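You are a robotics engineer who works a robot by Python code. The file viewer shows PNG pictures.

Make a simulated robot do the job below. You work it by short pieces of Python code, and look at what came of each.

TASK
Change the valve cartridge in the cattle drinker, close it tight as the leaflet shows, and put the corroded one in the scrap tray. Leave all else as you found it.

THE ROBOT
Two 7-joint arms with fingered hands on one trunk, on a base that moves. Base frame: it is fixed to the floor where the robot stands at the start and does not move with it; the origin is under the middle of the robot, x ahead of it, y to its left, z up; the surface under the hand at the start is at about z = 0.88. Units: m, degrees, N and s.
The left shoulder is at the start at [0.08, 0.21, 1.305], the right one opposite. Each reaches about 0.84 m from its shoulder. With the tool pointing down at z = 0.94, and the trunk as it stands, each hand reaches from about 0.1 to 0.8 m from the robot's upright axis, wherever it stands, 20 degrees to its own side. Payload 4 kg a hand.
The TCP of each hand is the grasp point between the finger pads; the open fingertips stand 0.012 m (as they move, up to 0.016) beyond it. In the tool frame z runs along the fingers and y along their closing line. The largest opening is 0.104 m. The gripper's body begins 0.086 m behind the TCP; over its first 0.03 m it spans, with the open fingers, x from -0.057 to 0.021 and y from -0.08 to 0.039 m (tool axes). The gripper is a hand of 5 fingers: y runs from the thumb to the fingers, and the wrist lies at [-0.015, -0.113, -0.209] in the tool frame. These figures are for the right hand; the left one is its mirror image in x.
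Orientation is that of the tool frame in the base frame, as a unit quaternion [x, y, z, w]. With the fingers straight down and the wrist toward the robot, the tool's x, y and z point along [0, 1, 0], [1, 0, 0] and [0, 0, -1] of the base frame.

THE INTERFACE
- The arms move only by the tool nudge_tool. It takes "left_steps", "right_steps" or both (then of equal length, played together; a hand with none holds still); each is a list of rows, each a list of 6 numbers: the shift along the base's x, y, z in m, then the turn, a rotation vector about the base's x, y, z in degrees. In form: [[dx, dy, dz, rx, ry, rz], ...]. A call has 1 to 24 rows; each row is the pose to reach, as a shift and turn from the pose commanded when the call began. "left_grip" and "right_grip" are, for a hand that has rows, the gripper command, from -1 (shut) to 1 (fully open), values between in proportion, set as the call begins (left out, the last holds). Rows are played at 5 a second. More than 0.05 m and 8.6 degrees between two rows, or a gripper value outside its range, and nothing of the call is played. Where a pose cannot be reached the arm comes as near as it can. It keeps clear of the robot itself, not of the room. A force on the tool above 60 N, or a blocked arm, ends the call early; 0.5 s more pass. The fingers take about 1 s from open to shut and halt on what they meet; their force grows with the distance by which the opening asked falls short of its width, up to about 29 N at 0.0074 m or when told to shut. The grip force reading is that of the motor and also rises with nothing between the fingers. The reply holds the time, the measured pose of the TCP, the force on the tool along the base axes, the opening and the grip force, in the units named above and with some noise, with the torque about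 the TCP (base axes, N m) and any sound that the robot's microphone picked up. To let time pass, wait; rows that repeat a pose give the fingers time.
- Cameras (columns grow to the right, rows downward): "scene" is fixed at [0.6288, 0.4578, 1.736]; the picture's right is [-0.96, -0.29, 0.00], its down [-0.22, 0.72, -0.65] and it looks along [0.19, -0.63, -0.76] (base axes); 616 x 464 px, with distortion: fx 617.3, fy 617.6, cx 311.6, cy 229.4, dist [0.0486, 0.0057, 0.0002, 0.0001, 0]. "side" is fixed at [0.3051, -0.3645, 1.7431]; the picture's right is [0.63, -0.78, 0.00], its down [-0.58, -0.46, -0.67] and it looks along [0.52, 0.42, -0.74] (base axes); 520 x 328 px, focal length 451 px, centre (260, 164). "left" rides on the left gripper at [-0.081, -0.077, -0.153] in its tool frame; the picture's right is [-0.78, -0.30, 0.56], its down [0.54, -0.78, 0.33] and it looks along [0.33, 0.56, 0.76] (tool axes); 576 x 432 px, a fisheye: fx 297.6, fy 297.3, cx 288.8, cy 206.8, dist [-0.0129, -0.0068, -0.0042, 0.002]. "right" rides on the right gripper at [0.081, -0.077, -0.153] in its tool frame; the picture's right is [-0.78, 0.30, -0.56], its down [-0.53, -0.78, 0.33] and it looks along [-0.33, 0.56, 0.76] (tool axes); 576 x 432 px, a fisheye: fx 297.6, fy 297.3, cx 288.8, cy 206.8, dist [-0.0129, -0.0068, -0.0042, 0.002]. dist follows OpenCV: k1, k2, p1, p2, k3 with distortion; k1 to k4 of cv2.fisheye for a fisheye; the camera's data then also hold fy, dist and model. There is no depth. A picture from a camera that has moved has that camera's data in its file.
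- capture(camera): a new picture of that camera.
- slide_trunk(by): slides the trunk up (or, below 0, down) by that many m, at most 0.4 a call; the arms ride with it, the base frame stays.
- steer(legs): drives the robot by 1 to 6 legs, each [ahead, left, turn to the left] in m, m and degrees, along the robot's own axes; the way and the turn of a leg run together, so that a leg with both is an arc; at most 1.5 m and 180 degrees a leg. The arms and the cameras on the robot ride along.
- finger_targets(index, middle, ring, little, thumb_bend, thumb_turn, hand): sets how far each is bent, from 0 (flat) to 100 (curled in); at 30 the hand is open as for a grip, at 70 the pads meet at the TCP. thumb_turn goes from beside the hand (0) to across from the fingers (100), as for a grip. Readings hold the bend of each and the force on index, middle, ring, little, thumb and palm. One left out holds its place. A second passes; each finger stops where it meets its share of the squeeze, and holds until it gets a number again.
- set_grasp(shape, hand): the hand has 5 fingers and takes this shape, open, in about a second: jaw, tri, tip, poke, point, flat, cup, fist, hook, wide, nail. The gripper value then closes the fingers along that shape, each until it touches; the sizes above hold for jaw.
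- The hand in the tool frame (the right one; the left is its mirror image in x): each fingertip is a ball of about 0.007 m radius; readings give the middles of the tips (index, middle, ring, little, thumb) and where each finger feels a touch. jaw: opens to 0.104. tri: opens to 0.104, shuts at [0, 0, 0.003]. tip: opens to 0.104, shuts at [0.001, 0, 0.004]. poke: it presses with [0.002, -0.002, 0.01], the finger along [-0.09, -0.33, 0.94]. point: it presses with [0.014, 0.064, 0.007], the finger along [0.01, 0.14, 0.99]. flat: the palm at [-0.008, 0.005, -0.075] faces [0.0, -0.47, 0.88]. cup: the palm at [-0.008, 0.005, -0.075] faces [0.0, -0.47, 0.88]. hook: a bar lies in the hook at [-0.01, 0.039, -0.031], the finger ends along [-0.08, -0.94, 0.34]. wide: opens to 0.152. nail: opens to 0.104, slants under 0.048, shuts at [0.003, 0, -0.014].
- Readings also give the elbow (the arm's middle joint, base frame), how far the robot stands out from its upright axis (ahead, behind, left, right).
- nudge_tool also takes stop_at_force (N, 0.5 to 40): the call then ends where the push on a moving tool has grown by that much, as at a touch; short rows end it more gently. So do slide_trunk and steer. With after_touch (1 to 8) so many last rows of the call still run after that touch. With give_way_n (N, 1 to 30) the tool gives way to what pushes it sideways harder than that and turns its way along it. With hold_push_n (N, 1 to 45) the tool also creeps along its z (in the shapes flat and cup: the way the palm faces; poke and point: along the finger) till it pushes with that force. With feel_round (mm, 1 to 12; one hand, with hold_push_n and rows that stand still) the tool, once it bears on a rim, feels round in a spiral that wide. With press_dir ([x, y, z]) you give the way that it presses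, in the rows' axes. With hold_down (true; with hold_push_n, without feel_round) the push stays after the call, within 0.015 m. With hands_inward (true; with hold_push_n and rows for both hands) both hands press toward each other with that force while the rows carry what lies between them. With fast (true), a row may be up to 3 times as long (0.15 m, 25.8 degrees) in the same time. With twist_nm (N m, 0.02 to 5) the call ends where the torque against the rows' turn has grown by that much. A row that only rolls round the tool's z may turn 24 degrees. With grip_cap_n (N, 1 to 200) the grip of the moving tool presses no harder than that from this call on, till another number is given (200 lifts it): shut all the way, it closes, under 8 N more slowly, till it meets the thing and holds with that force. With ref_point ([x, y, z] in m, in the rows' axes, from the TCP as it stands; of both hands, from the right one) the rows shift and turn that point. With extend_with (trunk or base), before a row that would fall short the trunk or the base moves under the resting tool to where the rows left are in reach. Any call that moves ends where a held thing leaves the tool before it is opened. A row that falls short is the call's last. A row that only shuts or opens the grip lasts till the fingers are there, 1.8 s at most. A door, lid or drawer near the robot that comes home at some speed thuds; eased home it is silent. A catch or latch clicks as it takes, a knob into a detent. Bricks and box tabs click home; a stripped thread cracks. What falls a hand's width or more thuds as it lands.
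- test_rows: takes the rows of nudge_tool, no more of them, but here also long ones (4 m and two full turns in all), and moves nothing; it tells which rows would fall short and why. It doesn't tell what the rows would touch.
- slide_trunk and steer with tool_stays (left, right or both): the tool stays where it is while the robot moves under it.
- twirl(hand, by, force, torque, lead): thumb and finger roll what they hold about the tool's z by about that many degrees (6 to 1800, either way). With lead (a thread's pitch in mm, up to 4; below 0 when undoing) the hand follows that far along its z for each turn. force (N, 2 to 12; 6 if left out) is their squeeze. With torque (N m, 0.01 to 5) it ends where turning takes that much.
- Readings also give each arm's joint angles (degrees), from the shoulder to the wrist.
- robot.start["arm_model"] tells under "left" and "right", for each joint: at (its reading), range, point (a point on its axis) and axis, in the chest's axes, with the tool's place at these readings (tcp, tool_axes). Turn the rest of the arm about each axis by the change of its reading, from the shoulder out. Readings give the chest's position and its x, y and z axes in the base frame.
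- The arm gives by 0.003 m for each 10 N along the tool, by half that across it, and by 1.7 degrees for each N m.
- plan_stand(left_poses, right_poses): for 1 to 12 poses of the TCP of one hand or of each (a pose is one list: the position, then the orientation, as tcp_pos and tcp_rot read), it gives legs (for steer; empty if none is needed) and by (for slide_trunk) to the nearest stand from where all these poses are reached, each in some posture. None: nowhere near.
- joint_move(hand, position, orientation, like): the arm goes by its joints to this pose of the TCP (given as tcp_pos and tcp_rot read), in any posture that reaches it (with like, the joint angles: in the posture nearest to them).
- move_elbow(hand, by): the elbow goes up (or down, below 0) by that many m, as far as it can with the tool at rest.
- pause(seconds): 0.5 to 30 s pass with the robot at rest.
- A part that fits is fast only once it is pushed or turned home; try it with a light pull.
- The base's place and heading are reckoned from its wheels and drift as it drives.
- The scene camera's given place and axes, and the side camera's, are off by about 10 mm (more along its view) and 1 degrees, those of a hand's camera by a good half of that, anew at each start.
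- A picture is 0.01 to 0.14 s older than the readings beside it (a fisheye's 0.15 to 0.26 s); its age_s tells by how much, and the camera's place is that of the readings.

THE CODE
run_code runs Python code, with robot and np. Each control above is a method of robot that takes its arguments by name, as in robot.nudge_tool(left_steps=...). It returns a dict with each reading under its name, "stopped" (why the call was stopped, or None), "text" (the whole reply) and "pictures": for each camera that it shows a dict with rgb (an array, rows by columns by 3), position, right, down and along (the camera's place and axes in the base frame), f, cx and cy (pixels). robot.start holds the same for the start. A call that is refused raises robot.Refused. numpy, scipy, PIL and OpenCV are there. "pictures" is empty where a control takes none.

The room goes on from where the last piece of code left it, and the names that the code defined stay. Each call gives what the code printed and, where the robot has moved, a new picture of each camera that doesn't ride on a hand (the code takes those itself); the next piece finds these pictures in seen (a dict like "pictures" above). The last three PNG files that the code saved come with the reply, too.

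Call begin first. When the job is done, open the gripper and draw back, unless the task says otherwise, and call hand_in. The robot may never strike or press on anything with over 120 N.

Request:
begin()

```text
The code runs in /workdir/runs/start0.
t: 0.0
left_tcp_pos: [0.505, 0.1261, 1.13]
left_tcp_rot: [0.707, 0.708, -0.001, -0.001]
left_ft_force: [-0.2, -0.3, -0.5]
left_ft_torque: [0.01, 0.0, -0.02]
left_gripper_width: 0.1036
left_grasp_force: 0.1
left_shape: jaw
left_bend: [30.0, 30.0, 30.0, 30.0, 30.0, 97.0]
left_finger forces: [0.0, 0.1, 0.1, 0.0, 0.1, 0.1]
left_fingertips: [[-0.0056, 0.0578, 0.0028], [0.0106, 0.0593, 0.0043], [0.0274, 0.0597, -0.0002], [0.0431, 0.056, -0.0199], [0.0007, -0.059, 0.0016]]
left_joint angles: [-8.2, 42.0, -5.4, 108.8, -4.8, -114.3, 10.0]
left_elbow: [0.2609, 0.1848, 1.0711]
right_tcp_pos: [0.5208, -0.2583, 1.2332]
right_tcp_rot: [0.707, 0.707, 0.001, -0.001]
right_ft_force: [-0.3, 0.4, 1.0]
right_ft_torque: [0.01, 0.0, 0.02]
right_gripper_width: 0.1035
right_grasp_force: 0.1
right_shape: jaw
right_bend: [30.0, 30.0, 30.0, 30.0, 30.0, 97.0]
right_finger forces: [0.0, 0.0, 0.1, 0.0, 0.0, 0.1]
right_fingertips: [[0.0057, 0.0588, 0.0032], [-0.0105, 0.0594, 0.0037], [-0.0283, 0.0591, 0.0005], [-0.0437, 0.0568, -0.0187], [-0.0006, -0.0591, 0.0027]]
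right_joint angles: [35.9, 69.6, -30.7, 99.3, 41.6, -115.5, 21.1]
right_elbow: [0.2957, -0.3816, 1.184]
trunk travel left (down, up): [-0.68, 0.16]
robot x, y, heading: [-0.0051, -0.0038, -0.0]
stands out: [0.597, 0.27, 0.282, 0.452]
chest position: [0.0035, -0.0013, 1.3054]
chest axes: [[1.0, 0.0, -0.0028], [0.0, 1.0, 0.0007], [0.0028, -0.0007, 1.0]]
at 0 s; pictures: scene, side
```

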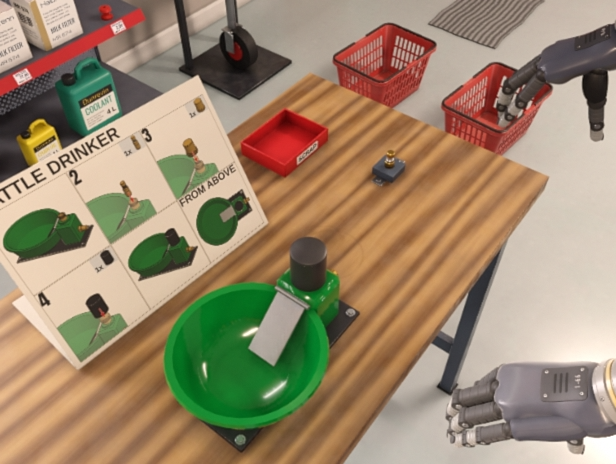

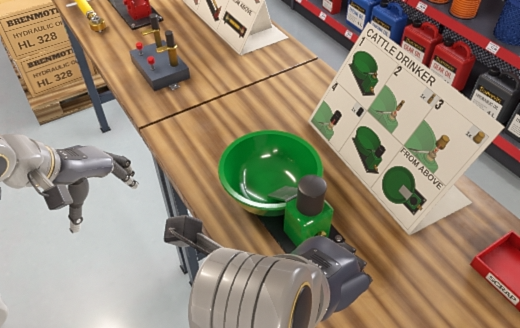

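```python
import cv2, os
from PIL import Image
print(os.getcwd())
print(robot.start.keys())
P={}
for c in ['scene','side','left','right']:
    r=robot.capture(camera=c)
    P[c]=r['pictures'][c]
    print(c,{k:v for k,v in P[c].items() if k!='rgb'})
def save(a,name,s=1,box=None):
    if box is not None:
        a=a[box[1]:box[3],box[0]:box[2]]
    im=Image.fromarray(a)
    if s!=1: im=im.resize((int(im.width*s),int(im.height*s)),Image.LANCZOS)
    im.save(name)
save(P['scene']['rgb'],'a.png',4,(0,60,290,380))
save(P['left']['rgb'],'b.png',2)
save(P['right']['rgb'],'c.png',2)
print(robot.start['arm_model'])
```

```text
/workdir/runs/start0
dict_keys(['stopped', 'text', 't', 'left_tcp_pos', 'left_tcp_rot', 'left_ft_force', 'left_ft_torque', 'left_gripper_width', 'left_grasp_force', 'left_shape', 'left_bend', 'left_finger forces', 'left_fingertips', 'left_joint angles', 'left_elbow', 'right_tcp_pos', 'right_tcp_rot', 'right_ft_force', 'right_ft_torque', 'right_gripper_width', 'right_grasp_force', 'right_shape', 'right_bend', 'right_finger forces', 'right_fingertips', 'right_joint angles', 'right_elbow', 'trunk travel left (down, up)', 'robot x, y, heading', 'stands out', 'chest position', 'chest axes', 'pictures', 'arm_model'])
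scene {'position': array([0.6288, 0.4578, 1.736 ]), 'right': array([-0.9574, -0.2888,  0.    ]), 'down': array([-0.2187,  0.7248, -0.6534]), 'along': array([ 0.1887, -0.6255, -0.757 ]), 'f': 617.3, 'cx': 311.6, 'cy': 229.4, 'fy': 617.6, 'dist': array([0.0486, 0.0057, 0.0002, 0.0001, 0.    ]), 'model': 'radial', 'age_s': 0.022}
side {'position': array([ 0.3051, -0.3645,  1.7431]), 'right': array([ 0.6266, -0.7794,  0.    ]), 'down': array([-0.5761, -0.4632, -0.6734]), 'along': array([ 0.5248,  0.422 , -0.7392]), 'f': 450.6, 'cx': 260.0, 'cy': 164.0, 'age_s': 0.04}
left {'position': array([0.4299, 0.0436, 1.2809]), 'right': array([-0.2974, -0.776 , -0.5561]), 'down': array([-0.7765,  0.5355, -0.3319]), 'along': array([ 0.5554,  0.3331, -0.762 ]), 'f': 297.6, 'cx': 288.8, 'cy': 206.8, 'fy': 297.3, 'dist': array([-0.0129, -0.0068, -0.0042,  0.002 ]), 'model': 'fisheye', 'age_s': 0.175}
right {'position': array([ 0.4448, -0.1762,  1.3858]), 'right': array([ 0.2977, -0.7776,  0.5538]), 'down': array([-0.7776, -0.534 , -0.332 ]), 'along': array([ 0.554 , -0.3317, -0.7636]), 'f': 297.6, 'cx': 288.8, 'cy': 206.8, 'fy': 297.3, 'dist': array([-0.0129, -0.0068, -0.0042,  0.002 ]), 'model': 'fisheye', 'age_s': 0.221}
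{'left': {'at': [-8.17, 42.02, -5.44, 108.78, -4.84, -114.35, 9.97], 'range': [[-107.0, 107.0], [-66.0, 124.0], [-147.0, 147.0], [2.0, 147.0], [-164.0, 164.0], [-115.0, 115.0], [-172.0, 172.0]], 'point': [[0.0761, 0.2109, 0.0702], [0.0763, 0.2109, 0.0002], [0.1361, 0.2023, -0.0665], [0.2614, 0.1862, -0.2355], [0.2888, 0.1742, -0.1421], [0.3836, 0.1421, 0.0357], [0.4259, 0.1421, -0.0201]], 'axis': [[-0.0028, 0.0007, 1.0], [-0.1421, -0.9899, 0.0003], [-0.6646, 0.0956, 0.741], [-0.2111, -0.9754, -0.0635], [-0.4646, 0.1572, -0.8715], [-0.1377, -0.985, -0.1043], [-0.6054, 0.0003, 0.7959]], 'slides': [False, False, False, False, False, False, False], 'tcp': [0.498, 0.127, -0.173], 'tool_axes': [[-0.0001, 1.0, -0.0005], [1.0, 0.0001, 0.0045], [0.0045, -0.0005, -1.0]]}, 'right': {'at': [35.93, 69.59, -30.71, 99.33, 41.65, -115.49, 21.06], 'range': [[-107.0, 107.0], [-66.0, 124.0], [-147.0, 147.0], [2.0, 147.0], [-164.0, 164.0], [-115.0, 115.0], [-172.0, 172.0]], 'point': [[0.0761, -0.2091, 0.0705], [0.0763, -0.2091, 0.0005], [0.1447, -0.2586, -0.0307], [0.2935, -0.3789, -0.1196], [0.3161, -0.3377, -0.0335], [0.3997, -0.2716, 0.1405], [0.442, -0.2716, 0.0847]], 'axis': [[0.0028, -0.0007, -1.0], [-0.5867, -0.8098, -0.0011], [0.7599, -0.5501, -0.3462], [-0.3616, -0.8004, 0.4781], [0.4098, 0.3242, 0.8527], [0.2863, -0.9332, 0.2172], [0.6054, 0.0005, -0.7959]], 'slides': [False, False, False, False, False, False, False], 'tcp': [0.5141, -0.2565, -0.0683], 'tool_axes': [[-0.0003, 1.0, 0.0004], [1.0, 0.0003, 0.0045], [0.0045, 0.0004, -1.0]]}}
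at 0 s; pictures: a.png, b.png, c.png
```

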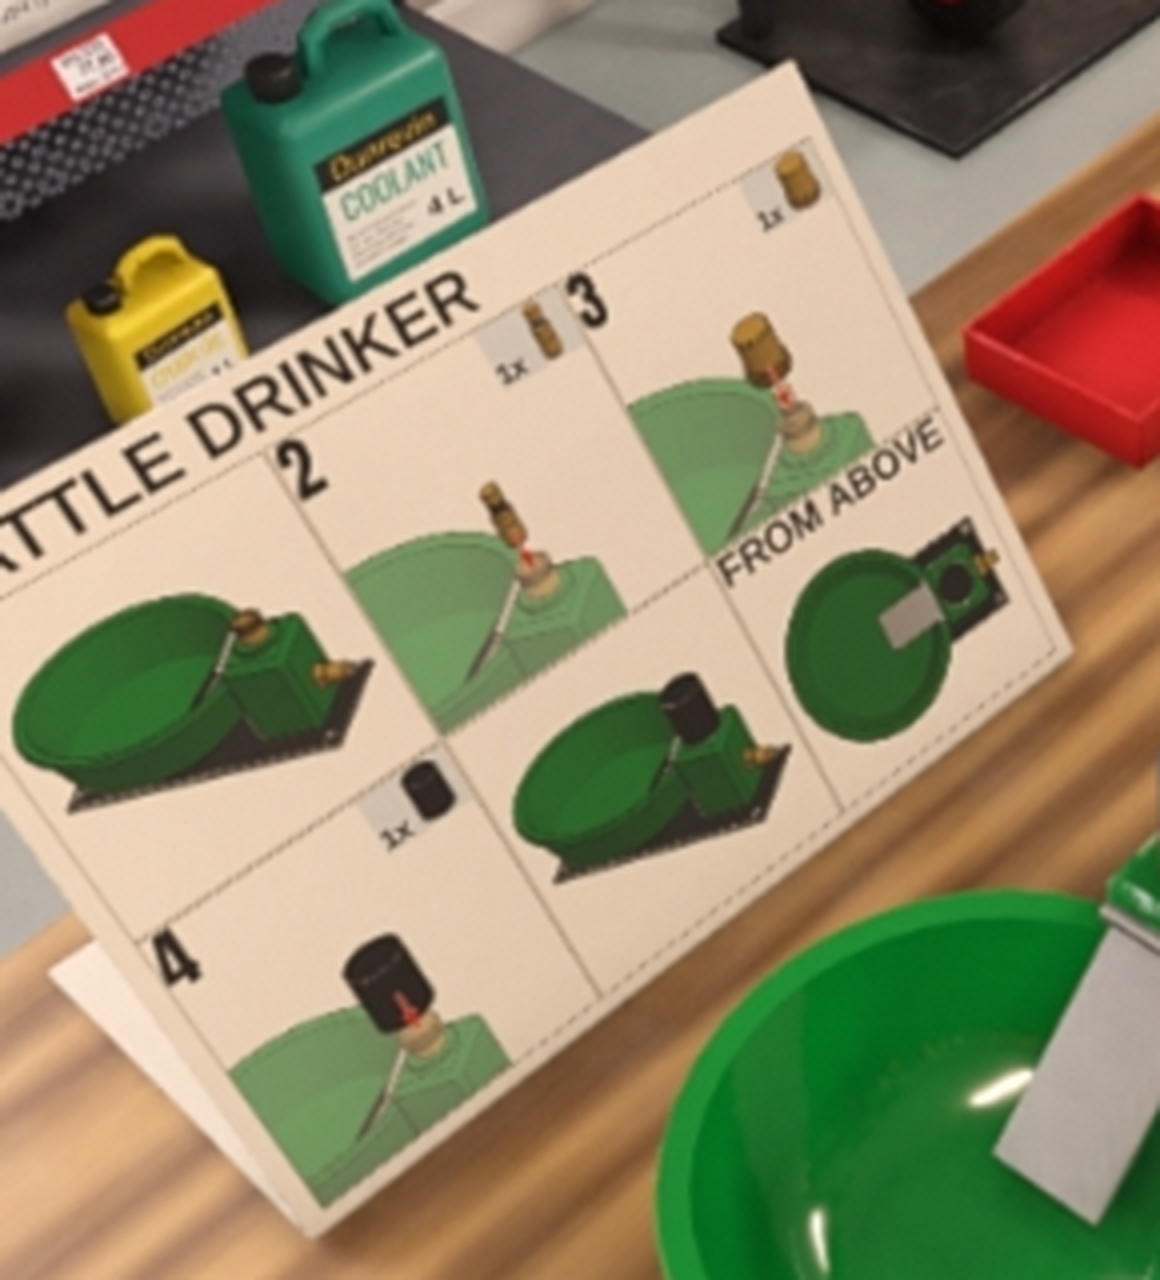

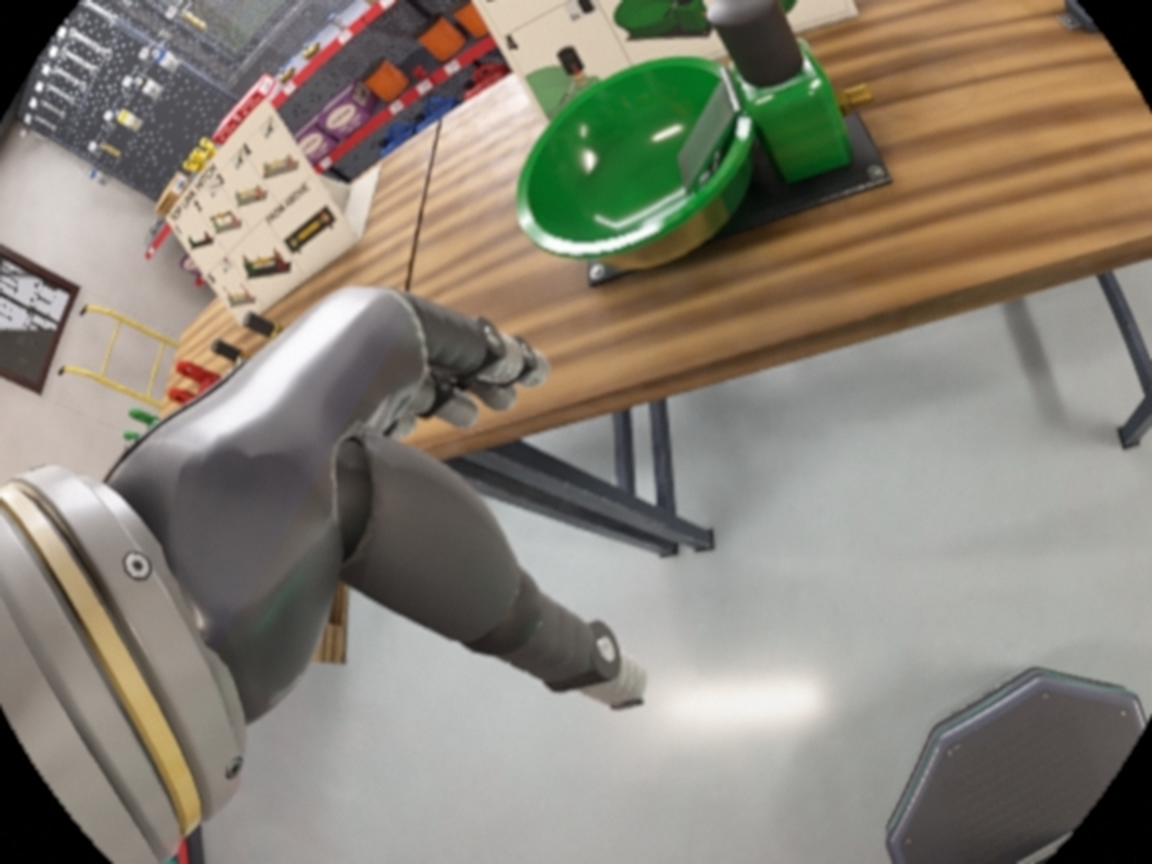

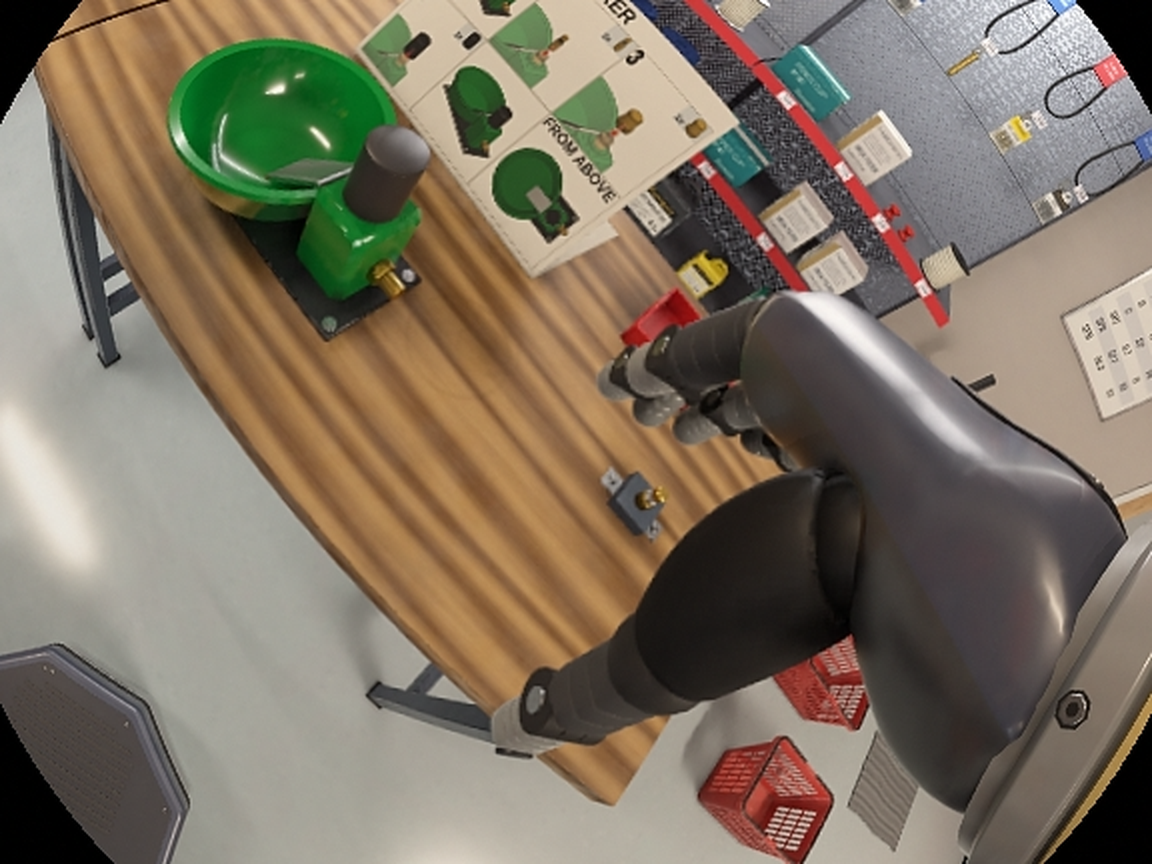

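```python
from scipy.spatial.transform import Rotation as Rot
def ray(p,u,v):
    K=np.array([[p['f'],0,p['cx']],[0,p.get('fy',p['f']),p['cy']],[0,0,1.]])
    pt=np.array([[[u,v]]],float)
    m=p.get('model')
    if m=='fisheye':
        xd=(u-p['cx'])/p['f']; yd=(v-p['cy'])/p['fy']
        td=np.hypot(xd,yd); t=td; k=p['dist']
        for _ in range(20):
            t=td/(1+k[0]*t**2+k[1]*t**4+k[2]*t**6+k[3]*t**8)
        d=np.array([np.sin(t)*xd/max(td,1e-9),np.sin(t)*yd/max(td,1e-9),np.cos(t)])
    elif m=='radial':
        x=cv2.undistortPoints(pt,K,np.array(p['dist']))[0,0]; d=np.array([x[0],x[1],1])
    else:
        d=np.array([(u-p['cx'])/p['f'],(v-p['cy'])/p['f'],1])
    d=d[0]*p['right']+d[1]*p['down']+d[2]*p['along']
    return np.array(p['position']),d/np.linalg.norm(d)
def proj(p,X):
    X=np.array(X,float)-p['position']
    c=np.array([X@p['right'],X@p['down'],X@p['along']])
    m=p.get('model')
    if m=='fisheye':
        r=np.hypot(c[0],c[1]); t=np.arctan2(r,c[2]); k=p['dist']
        td=t*(1+k[0]*t**2+k[1]*t**4+k[2]*t**6+k[3]*t**8)
        return np.array([p['cx']+p['f']*td*c[0]/r,p['cy']+p['fy']*td*c[1]/r])
    x,y=c[0]/c[2],c[1]/c[2]
    if m=='radial':
        k=p['dist'];r2=x*x+y*y;s=1+k[0]*r2+k[1]*r2*r2
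        x,y=x*s+2*k[2]*x*y+k[3]*(r2+2*x*x),y*s+k[2]*(r2+2*y*y)+2*k[3]*x*y
    return np.array([p['cx']+p['f']*x,p['cy']+p.get('fy',p['f'])*y])
def onz(p,u,v,z):
    o,d=ray(p,u,v); return o+d*(z-o[2])/d[2]
def tri(obs):
    A=np.zeros((3,3));b=np.zeros(3);rs=[]
    for p,u,v in obs:
        o,d=ray(p,u,v);M=np.eye(3)-np.outer(d,d);A+=M;b+=M@o;rs.append((o,d,M))
    X=np.linalg.solve(A,b)
    return X,[round(float(np.linalg.norm(M@(X-o))),4) for o,d,M in rs]
np.set_printoptions(precision=4,suppress=True)
print('cover top',tri([(P['scene'],308.5,250.5),(P['side'],312,186),(P['right'],199,75),(P['left'],371,3)]))
print('cart top',tri([(P['scene'],391,151),(P['right'],330,248)]))
print('plate corner',tri([(P['scene'],359,313),(P['right'],163,170),(P['left'],445,90)]))
for n,uv in dict(tray1=(241,143),tray2=(285,109),tray3=(328,128),tray4=(284,165)).items(): print(n,onz(P['scene'],*uv,0.91))
for n,uv in dict(c1=(548,177),c2=(312,74),c3=(345,463),leaf1=(268,223),leaf2=(79,368)).items(): print(n,onz(P['scene'],*uv,0.88))
save(P['scene']['rgb'],'a.png',6,(230,100,430,260))
save(P['side']['rgb'],'b.png',5,(290,10,500,245))
save(P['right']['rgb'],'c.png',5,(160,0,380,180))
```

```text
cover top (array([ 0.8053, -0.0872,  1.0489]), [0.0168, 0.0092, 0.0058, 0.0068])
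cart top (array([ 0.754 , -0.5024,  0.8977]), [0.0165, 0.0165])
plate corner (array([ 0.7255, -0.12  ,  0.8715]), [0.0155, 0.008, 0.0153])
tray1 [ 1.0365 -0.403   0.91  ]
tray2 [ 0.9861 -0.5312  0.91  ]
tray3 [ 0.8819 -0.498   0.91  ]
tray4 [ 0.9337 -0.3673  0.91  ]
c1 [ 0.4376 -0.5133  0.88  ]
c2 [ 0.9795 -0.7077  0.88  ]
c3 [0.6759 0.1428 0.88  ]
leaf1 [ 0.9238 -0.2412  0.88  ]
leaf2 [1.1008 0.1195 0.88  ]
at 0 s; pictures: a.png, b.png, c.png
```

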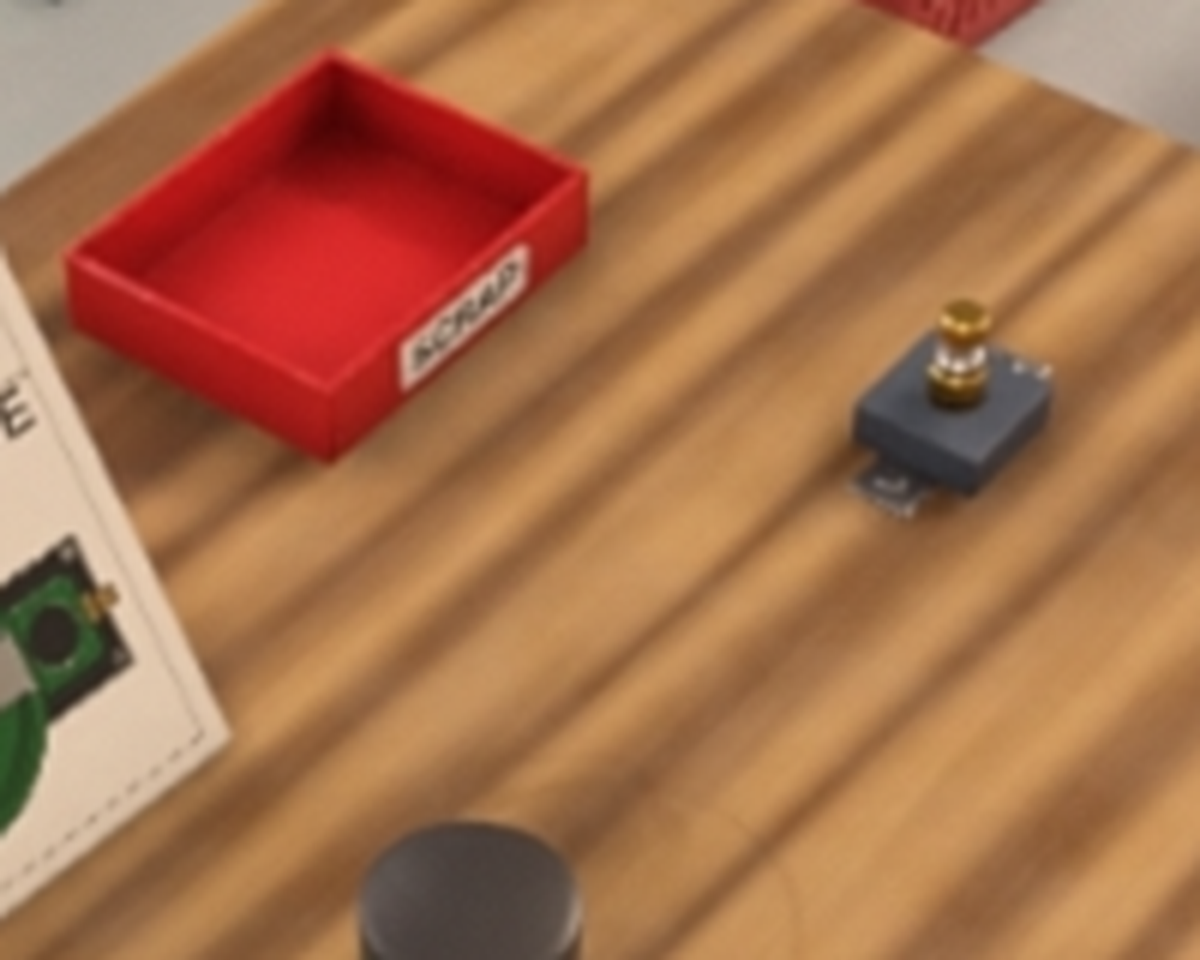

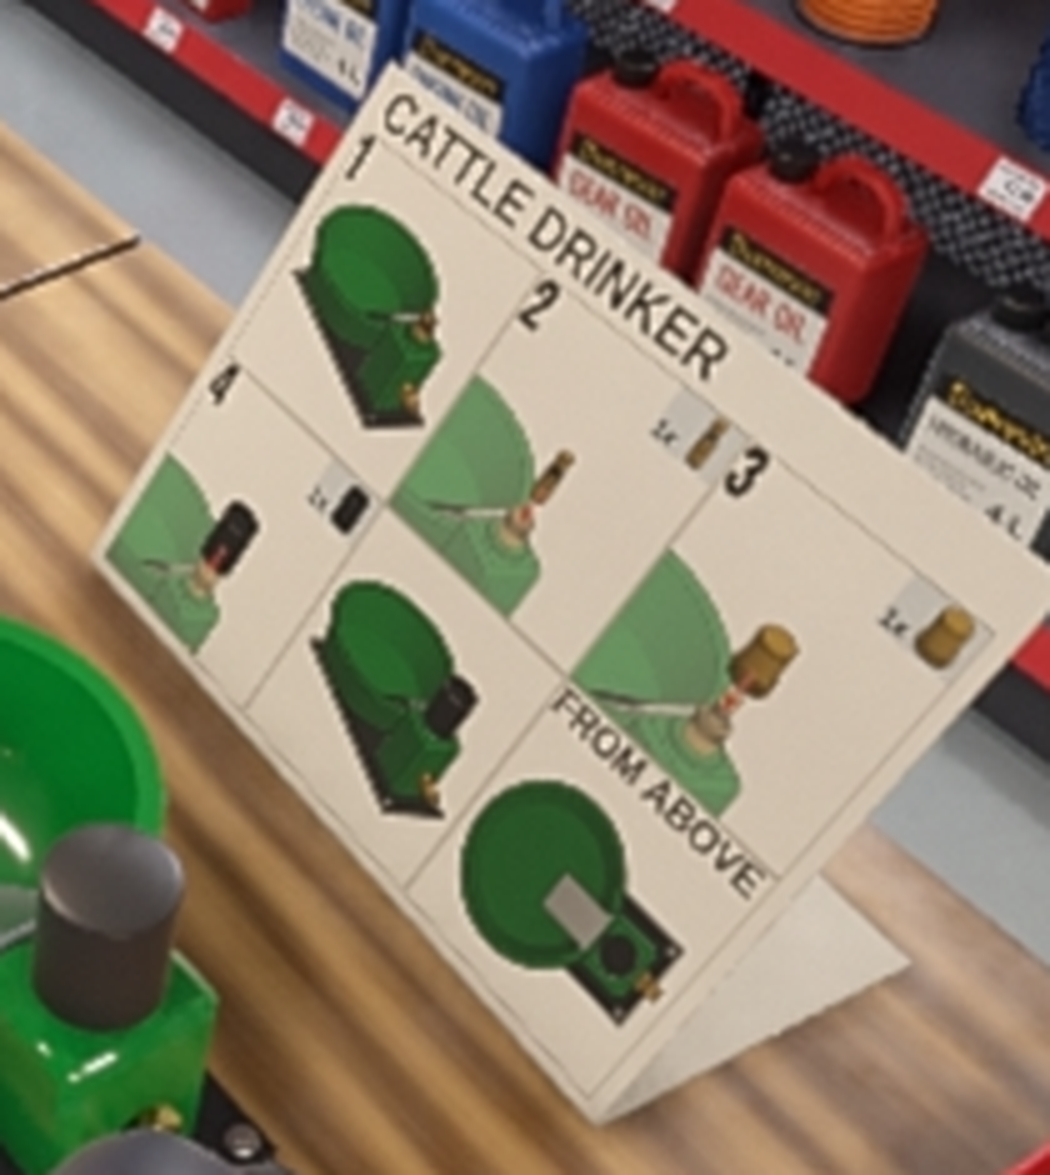

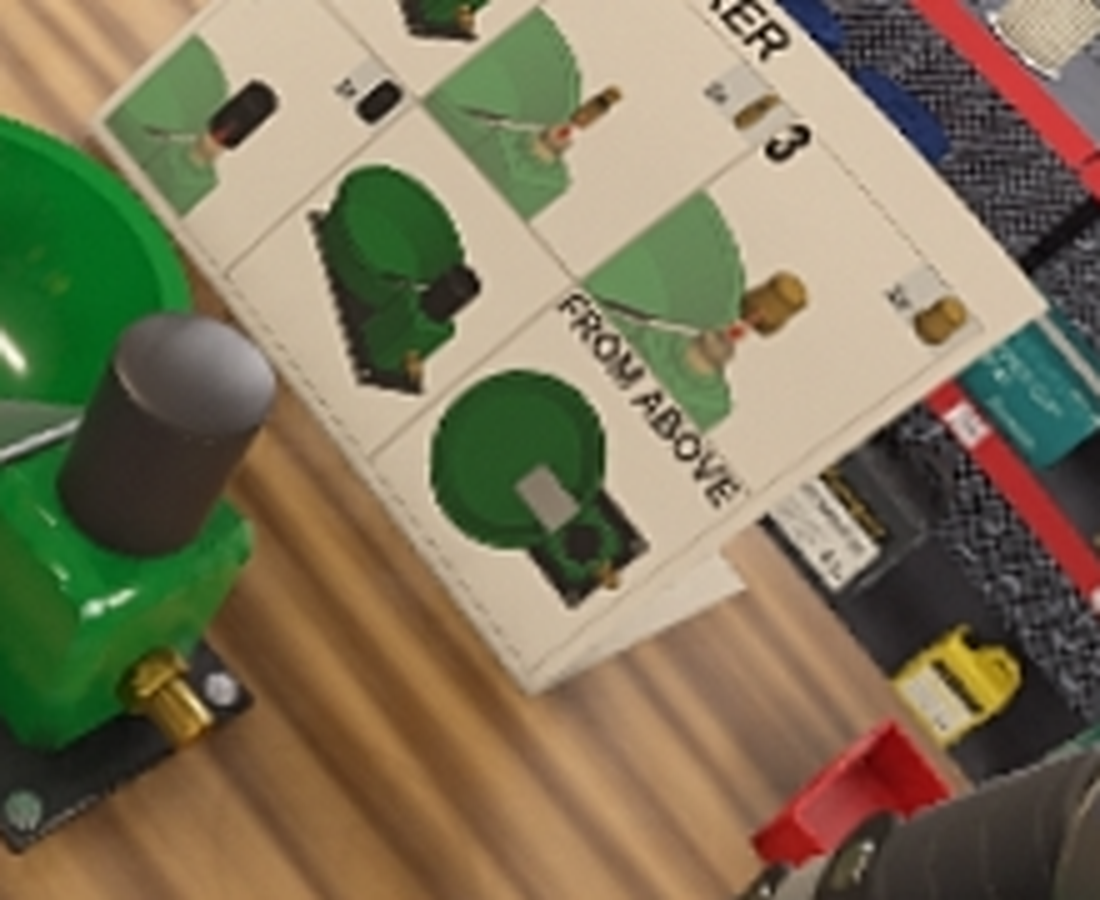

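```python
last=[robot.start]
def st(r=None,h='right',full=False):
    if r is None: r=last[0]
    last[0]=r
    print('t',r['t'],'stop:',r['stopped'],'pos',np.array(r[h+'_tcp_pos']),'rot',np.array(r[h+'_tcp_rot']),'F',r[h+'_ft_force'],'T',r[h+'_ft_torque'],'w',r[h+'_gripper_width'],'gf',r[h+'_grasp_force'])
    extra=[l for l in r['text'].split('\n') if not l.startswith(('left_','right_','t:','trunk travel','robot x','stands out','chest '))]
    if extra: print('   ',' | '.join(extra))
    if full: print(r['text'])
    return r
def pose(h='right'):
    r=last[0]; return np.array(r[h+'_tcp_pos']),Rot.from_quat(r[h+'_tcp_rot'])
def mkrows(d,rv,step=0.03,ang=6.,n=None):
    d=np.array(d,float);rv=np.array(rv,float)
    if n is None: n=max(1,int(np.ceil(np.linalg.norm(d)/step)),int(np.ceil(np.linalg.norm(rv)/ang)))
    return [list(map(float,np.r_[d,rv]*(i+1)/n)) for i in range(n)]
def rel(h,d=(0,0,0),rv=(0,0,0),step=0.03,ang=6.,n=None,grip=None,hold=0,quiet=False,**kw):
    rows=mkrows(d,rv,step,ang,n); rows+= [rows[-1]]*hold
    assert len(rows)<=24,len(rows)
    a={h+'_steps':rows}
    if grip is not None: a[h+'_grip']=grip
    r=robot.nudge_tool(**a,**kw)
    last[0]=r
    if not quiet or r['stopped']: st(r,h)
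    return r
def goto(h,p=None,R=None,step=0.03,ang=6.,**kw):
    p0,R0=pose(h)
    d=np.zeros(3) if p is None else np.array(p)-p0
    rv=np.zeros(3) if R is None else np.degrees((R*R0.inv()).as_rotvec())
    n=max(1,int(np.ceil(np.linalg.norm(d)/step)),int(np.ceil(np.linalg.norm(rv)/ang)))
    k=int(np.ceil(n/22))
    for i in range(k):
        r=rel(h,d/k,rv/k,step,ang,**kw)
        if r['stopped']: break
    return r
def test(h,p=None,R=None):
    p0,R0=pose(h)
    d=np.zeros(3) if p is None else np.array(p)-p0
    rv=np.zeros(3) if R is None else np.degrees((R*R0.inv()).as_rotvec())
    r=robot.test_rows(**{h+'_steps':mkrows(d,rv,n=10)})
    print(r['text']); return r
def cap(c):
    r=robot.capture(camera=c)
    if 'right_tcp_pos' in r: last[0]=r
    return r['pictures'][c]
RD=Rot.from_matrix(np.array([[0,1,0],[1,0,0],[0,0,-1.]]).T)
def down(yaw): return Rot.from_euler('z',yaw,degrees=True)*RD
r=rel('left',(-0.03,0.17,0.08))
r=robot.steer(legs=[[0,0,-20],[0.24,0.21,0]])
st(r,full=True)
```

```text
t 2.5 stop: None pos [0.4729 0.2946 1.2101] rot [ 0.707  0.708  0.    -0.002] F [-1.2, 0.4, -0.3] T [0.03, -0.04, -0.01] w 0.1036 gf 0.1
    left joints allow a turn about the tool's z of: [60.0, -160.0]
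t 6.3 stop: None pos [ 0.6942 -0.3075  1.2335] rot [ 0.821  0.57   0.    -0.002] F [0.4, 0.4, -0.1] T [-0.03, 0.0, -0.03] w 0.1035 gf 0.0
t: 6.3
left_tcp_pos: [0.8435, 0.2285, 1.2102]
left_tcp_rot: [0.822, 0.57, -0.001, -0.001]
left_ft_force: [0.3, -0.1, -0.4]
left_ft_torque: [-0.01, -0.03, -0.01]
left_gripper_width: 0.1036
left_grasp_force: 0.0
left_shape: jaw
left_bend: [30.0, 30.0, 30.0, 30.0, 30.0, 97.0]
left_finger forces: [0.0, 0.0, 0.1, 0.0, 0.0, 0.0]
left_fingertips: [[-0.0056, 0.0578, 0.0028], [0.0106, 0.0593, 0.0043], [0.0274, 0.0597, -0.0002], [0.0431, 0.056, -0.0199], [0.0007, -0.059, 0.0016]]
left_joint angles: [-23.4, 77.4, 51.9, 109.1, -47.8, -116.1, -57.8]
left_elbow: [0.6389, 0.072, 1.2272]
right_tcp_pos: [0.6942, -0.3075, 1.2335]
right_tcp_rot: [0.821, 0.57, 0.0, -0.002]
right_ft_force: [0.4, 0.4, -0.1]
right_ft_torque: [-0.03, 0.0, -0.03]
right_gripper_width: 0.1035
right_grasp_force: 0.0
right_shape: jaw
right_bend: [30.0, 30.0, 30.0, 30.0, 30.0, 97.0]
right_finger forces: [0.0, 0.1, 0.0, 0.1, 0.0, 0.0]
right_fingertips: [[0.0057, 0.0588, 0.0032], [-0.0105, 0.0594, 0.0037], [-0.0283, 0.0591, 0.0005], [-0.0437, 0.0568, -0.0187], [-0.0006, -0.0591, 0.0027]]
right_joint angles: [35.9, 69.6, -30.7, 99.3, 41.7, -115.5, 21.0]
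right_elbow: [0.4425, -0.3442, 1.1861]
trunk travel left (down, up): [-0.68, 0.16]
robot x, y, heading: [0.2957, 0.1176, -20.6]
stands out: [0.598, 0.27, 0.36, 0.452]
chest position: [0.2989, 0.1138, 1.3056]
chest axes: [[0.9366, -0.3503, -0.0033], [0.3503, 0.9366, 0.0002], [0.003, -0.0013, 1.0]]
at 6 s; pictures: scene, side
```

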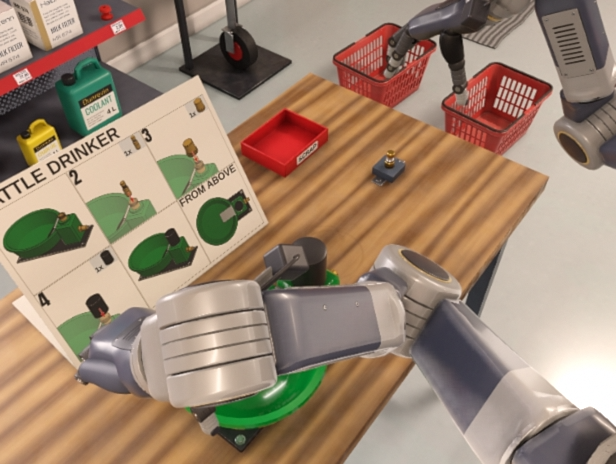

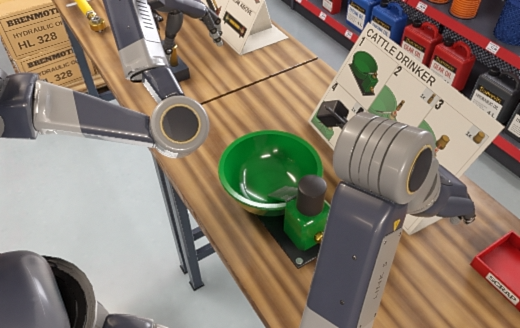

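```python
AM=robot.start['arm_model']
def fk(h,q,r=None,pts=False):
    r=r or last[0]; m=AM[h]
    R=np.eye(3);t=np.zeros(3);PP=[]
    for i in range(7):
        a=np.array(m['axis'][i]);a/=np.linalg.norm(a);p=np.array(m['point'][i])
        PP.append(R@p+t)
        Ri=Rot.from_rotvec(a*np.radians(q[i]-m['at'][i])).as_matrix()
        t=R@(p-Ri@p)+t;R=R@Ri
    C=np.array(r['chest axes']).T;c=np.array(r['chest position'])
    p=C@(R@np.array(m['tcp'])+t)+c
    Rt=Rot.from_matrix(C@R@np.array(m['tool_axes']).T)
    if pts: return p,Rt,np.array([C@x+c for x in PP])
    return p,Rt
for h in ['left','right']:
    p,R=fk(h,last[0][h+'_joint angles']);print(p,R.as_quat(),last[0][h+'_tcp_pos'])
for q in ([20,20,0,110,0,-90,0],[25,10,0,110,0,-80,0],[30,15,0,120,0,-90,0],[-30,15,0,120,0,-90,0]):
    p,R,pp=fk('left',q,pts=True);print(q,p,R.as_matrix()[:,2],pp[3],pp[5])
```

```text
[0.8391 0.2285 1.2111] [ 0.8224  0.5688  0.0004 -0.0002] [0.8435, 0.2285, 1.2102]
[ 0.6904 -0.3062  1.2355] [0.8211 0.5708 0.0004 0.0001] [0.6942, -0.3075, 1.2335]
[20, 20, 0, 110, 0, -90, 0] [0.869  0.2657 1.0217] [ 0.0517 -0.0006 -0.9987] [0.5279 0.2838 1.0167] [0.745  0.2819 1.2248]
[25, 10, 0, 110, 0, -80, 0] [0.8504 0.3014 0.9707] [ 0.0515  0.0039 -0.9987] [0.4763 0.2871 1.0066] [0.7255 0.3067 1.1738]
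[30, 15, 0, 120, 0, -90, 0] [0.8389 0.3353 1.0452] [ 0.1366  0.0227 -0.9904] [0.5016 0.2942 1.0106] [0.697  0.3269 1.2367]
[-30, 15, 0, 120, 0, -90, 0] [ 0.6855 -0.0321  1.0454] [ 0.088  -0.1076 -0.9903] [0.4812 0.2395 1.0106] [0.6072 0.0867 1.2368]
at 6 s; pictures: none, as the robot has not moved
```

```python
q=[30,15,0,140,0,-95,0]
p,R,pp=fk('left',q,pts=True);print(q,p,R.as_matrix()[:,2],pp[3],pp[5])
r=robot.joint_move(hand='left',position=list(p),orientation=list(R.as_quat()),like=q)
st(r,'left');print(r['left_joint angles'])
```

```text
[30, 15, 0, 140, 0, -95, 0] [0.7949 0.328  1.1425] [ 0.3848  0.0642 -0.9208] [0.5016 0.2942 1.0106] [0.6089 0.3121 1.2909]
t 8.2 stop: None pos [0.7941 0.3278 1.1419] rot [0.635 0.746 0.154 0.129] F [-0.3, 0.2, 0.3] T [-0.03, 0.0, -0.02] w 0.1036 gf 0.1
[-40.3, 82.0, 91.6, 140.6, -26.3, -75.7, -75.4]
at 8 s; pictures: scene, side
```

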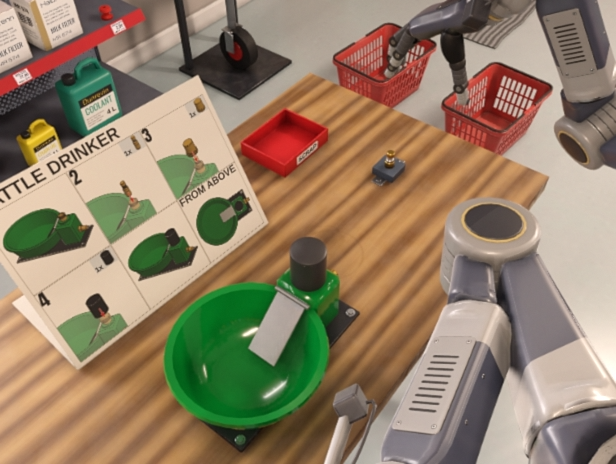

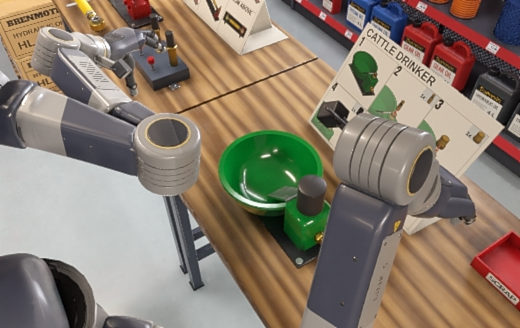

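```python
print(last[0]['left_elbow'])
r=robot.move_elbow(hand='left',by=-0.25)
st(r,'left');print(r['left_joint angles'],r['left_elbow'])
```

```text
[0.5687, 0.0161, 1.263]
t 10.4 stop: None pos [0.794  0.3276 1.1426] rot [0.634 0.748 0.152 0.128] F [0.5, -0.8, 0.1] T [0.04, 0.05, -0.03] w 0.1036 gf 0.0
[-11.7, 20.6, 45.2, 140.4, -5.8, -94.7, -14.0] [0.5153, 0.2241, 1.0199]
at 10 s; pictures: scene, side
```

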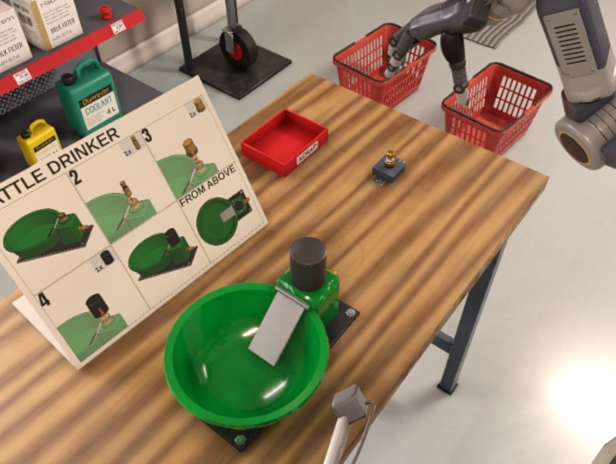

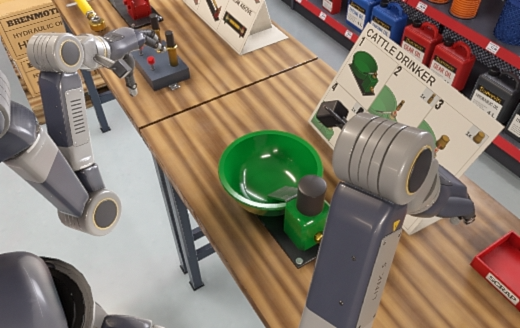

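```python
S0=seen['scene'];D0=P['side']
print('leaf top right',tri([(P['scene'],198,76),(P['side'],500,123),(P['right'],369,62)]))
print('leaf bot right',tri([(P['scene'],268,223),(P['side'],410,234),(P['right'],266,138)]))
print('leaf bot left',tri([(P['scene'],79,368),(P['side'],308,121),(P['right'],178,25)]))
print('p3 cap',tri([(P['scene'],190,147),(P['side'],443,141),(P['right'],314,60)]))
R=Rot.from_rotvec(np.radians(-20)*np.array([0.352,0.936,0]))*down(-20)
print(R.as_matrix())
test('right',(0.86,-0.26,1.2),R)
```

```text
leaf top right (array([ 1.0703, -0.3246,  1.144 ]), [0.0251, 0.0239, 0.0119])
leaf bot right (array([ 0.9475, -0.2701,  0.8703]), [0.023, 0.0189, 0.0084])
leaf bot left (array([1.1114, 0.1145, 0.8813]), [0.0105, 0.0146, 0.009])
p3 cap (array([ 1.0625, -0.2401,  1.057 ]), [0.0219, 0.0196, 0.0067])
[[ 0.3426  0.8832  0.3201]
 [ 0.9395 -0.3208 -0.1204]
 [-0.0036  0.342  -0.9397]]
every row is in reach
right fingertips at the last pose, as now bent (base frame): [[0.914, -0.273, 1.217], [0.909, -0.289, 1.216], [0.902, -0.305, 1.22], [0.889, -0.316, 1.237], [0.808, -0.241, 1.178]]
at 10 s; pictures: scene, side
```

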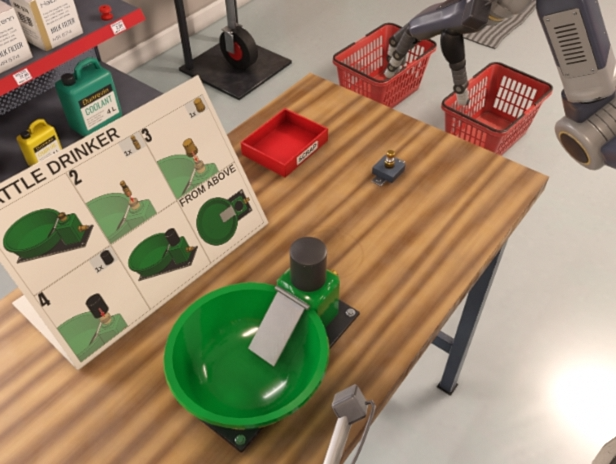

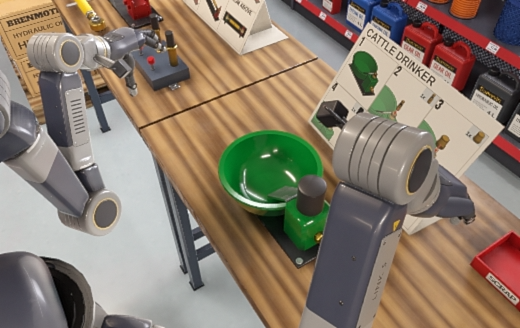

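```python
goto('right',(0.92,-0.31,1.09),R)
print(last[0]['right_joint angles'],last[0]['right_elbow'])
A1=cap('right')
save(A1['rgb'],'a.png',2)
save(A1['rgb'],'b.png',4,(100,0,420,240))
```

```text
t 12.8 stop: None pos [ 0.919  -0.31    1.0908] rot [0.807 0.565 0.096 0.144] F [-0.4, -0.7, 0.9] T [0.02, 0.03, 0.02] w 0.1037 gf 0.1
    right joints allow a turn about the tool's z of: [90.0, -80.0]
[21.4, 57.4, -44.5, 67.6, 17.1, -57.3, 24.3] [0.471, -0.2839, 1.13]
at 13 s; pictures: scene, side, a.png, b.png
```

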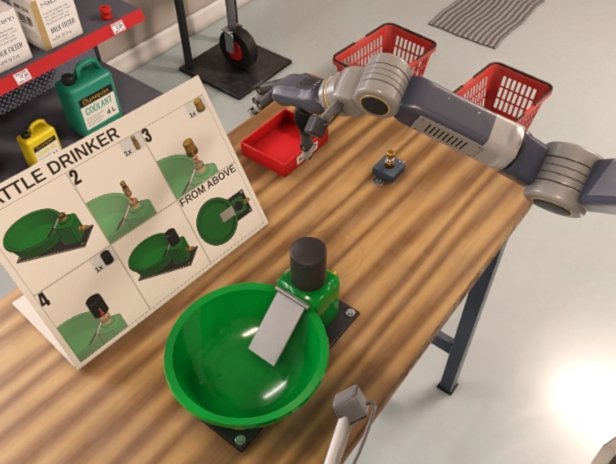

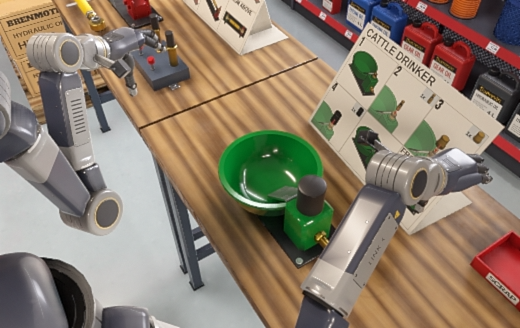

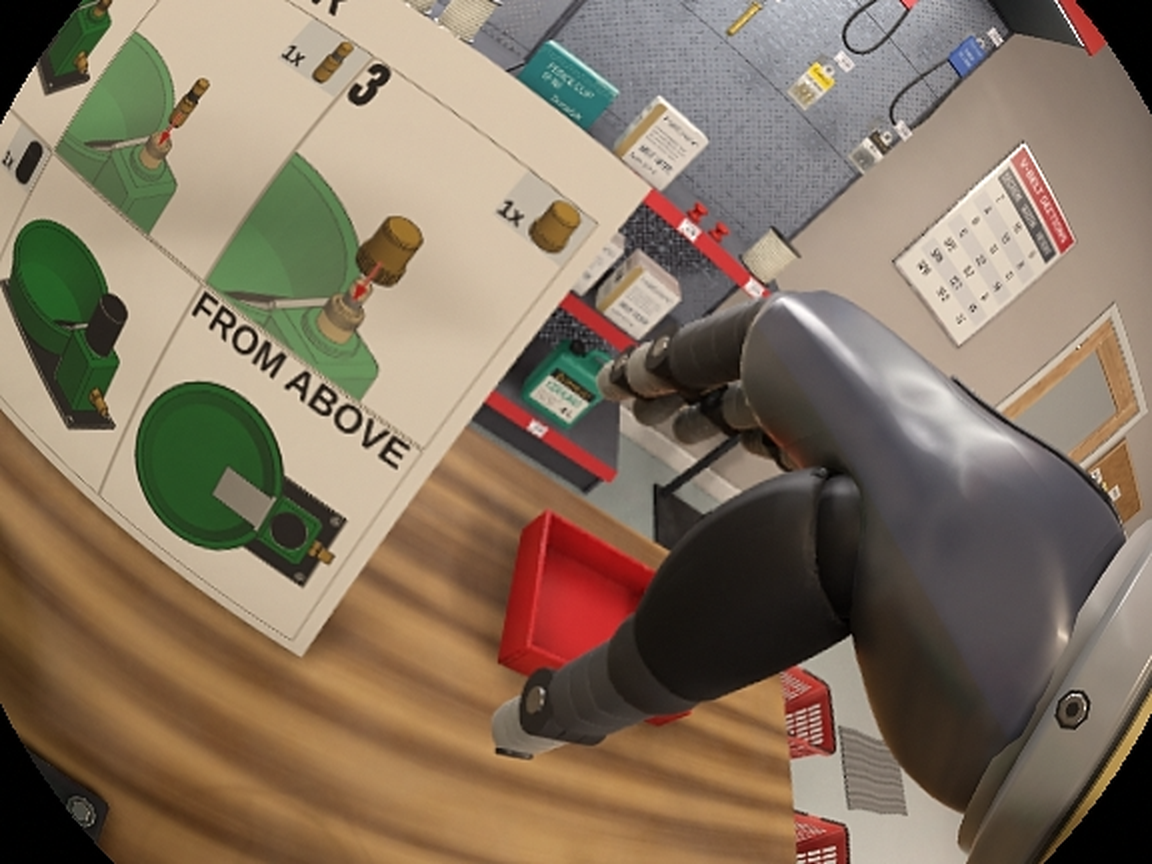

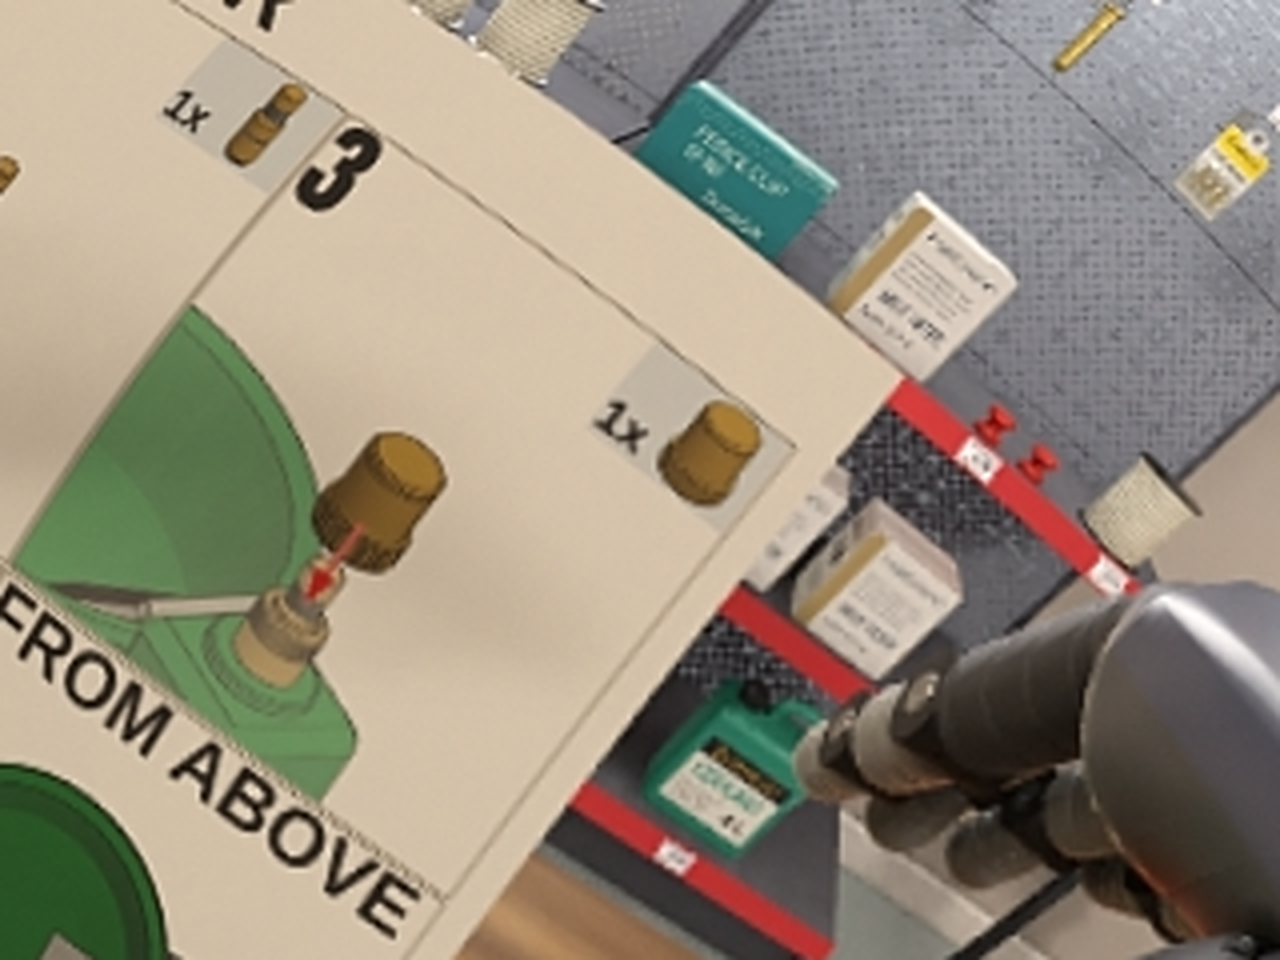

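```python
V=[]
def view(h='right'):
    robot.pause(seconds=0.5)
    p=cap(h); p=dict(p); p['tp'],p['tR']=pose(h); p['h']=h; V.append(p); return p
def Rt(yaw,pitch=0,roll=0):
    # pitch>0: fingers lean away from the wrist side; roll about tool y
    return down(yaw)*Rot.from_euler('x',-pitch,degrees=True)*Rot.from_euler('y',roll,degrees=True)
print(Rt(-20,20).as_matrix())
goto('right',(0.80,-0.27,1.14),Rt(-20,0),quiet=True);view()
for p,R in [((0.80,-0.17,1.13),Rt(-20,0)),((0.80,-0.10,1.12),Rt(10,0)),((0.80,-0.10,1.12),Rt(45,0)),((0.74,-0.12,1.13),Rt(20,15,0)),((0.74,-0.14,1.13),Rt(-10,10,15)),((0.76,-0.14,1.13),Rt(-45,5,0))]:
    r=goto('right',p,R,quiet=True); view(); print(r['right_tcp_pos'],r['right_joint angles'],r['right_elbow'])
def sheet(ims,name,cols=3,s=1):
    ims=[np.asarray(i) for i in ims]
    while len(ims)%cols: ims.append(np.zeros_like(ims[0]))
    a=np.vstack([np.hstack(ims[i:i+cols]) for i in range(0,len(ims),cols)]); save(a,name,s)
sheet([v['rgb'] for v in V],'a.png')
```

```text
[[ 0.342   0.883   0.3214]
 [ 0.9397 -0.3214 -0.117 ]
 [ 0.      0.342  -0.9397]]
[0.8025, -0.1701, 1.1301] [15.5, 60.5, -45.5, 91.1, 24.4, -100.2, 36.9] [0.4916, -0.2704, 1.1441]
[0.8001, -0.0992, 1.1208] [14.1, 59.4, -46.4, 90.9, 39.0, -91.9, 16.2] [0.496, -0.2612, 1.1399]
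[0.798, -0.1015, 1.1201] [15.7, 62.0, -41.9, 79.0, 62.4, -90.0, -24.0] [0.496, -0.2736, 1.1515]
[0.743, -0.1182, 1.1294] [29.2, 42.6, -43.6, 111.6, 43.3, -84.7, -0.5] [0.4117, -0.2655, 1.0737]
[0.7386, -0.1394, 1.131] [26.0, 39.9, -39.2, 114.6, 30.2, -91.8, 27.6] [0.4104, -0.2476, 1.0625]
[0.7609, -0.1405, 1.1302] [14.3, 68.1, -63.9, 98.3, 22.7, -115.4, 76.7] [0.5116, -0.2796, 1.187]
at 29 s; pictures: scene, side, a.png
```

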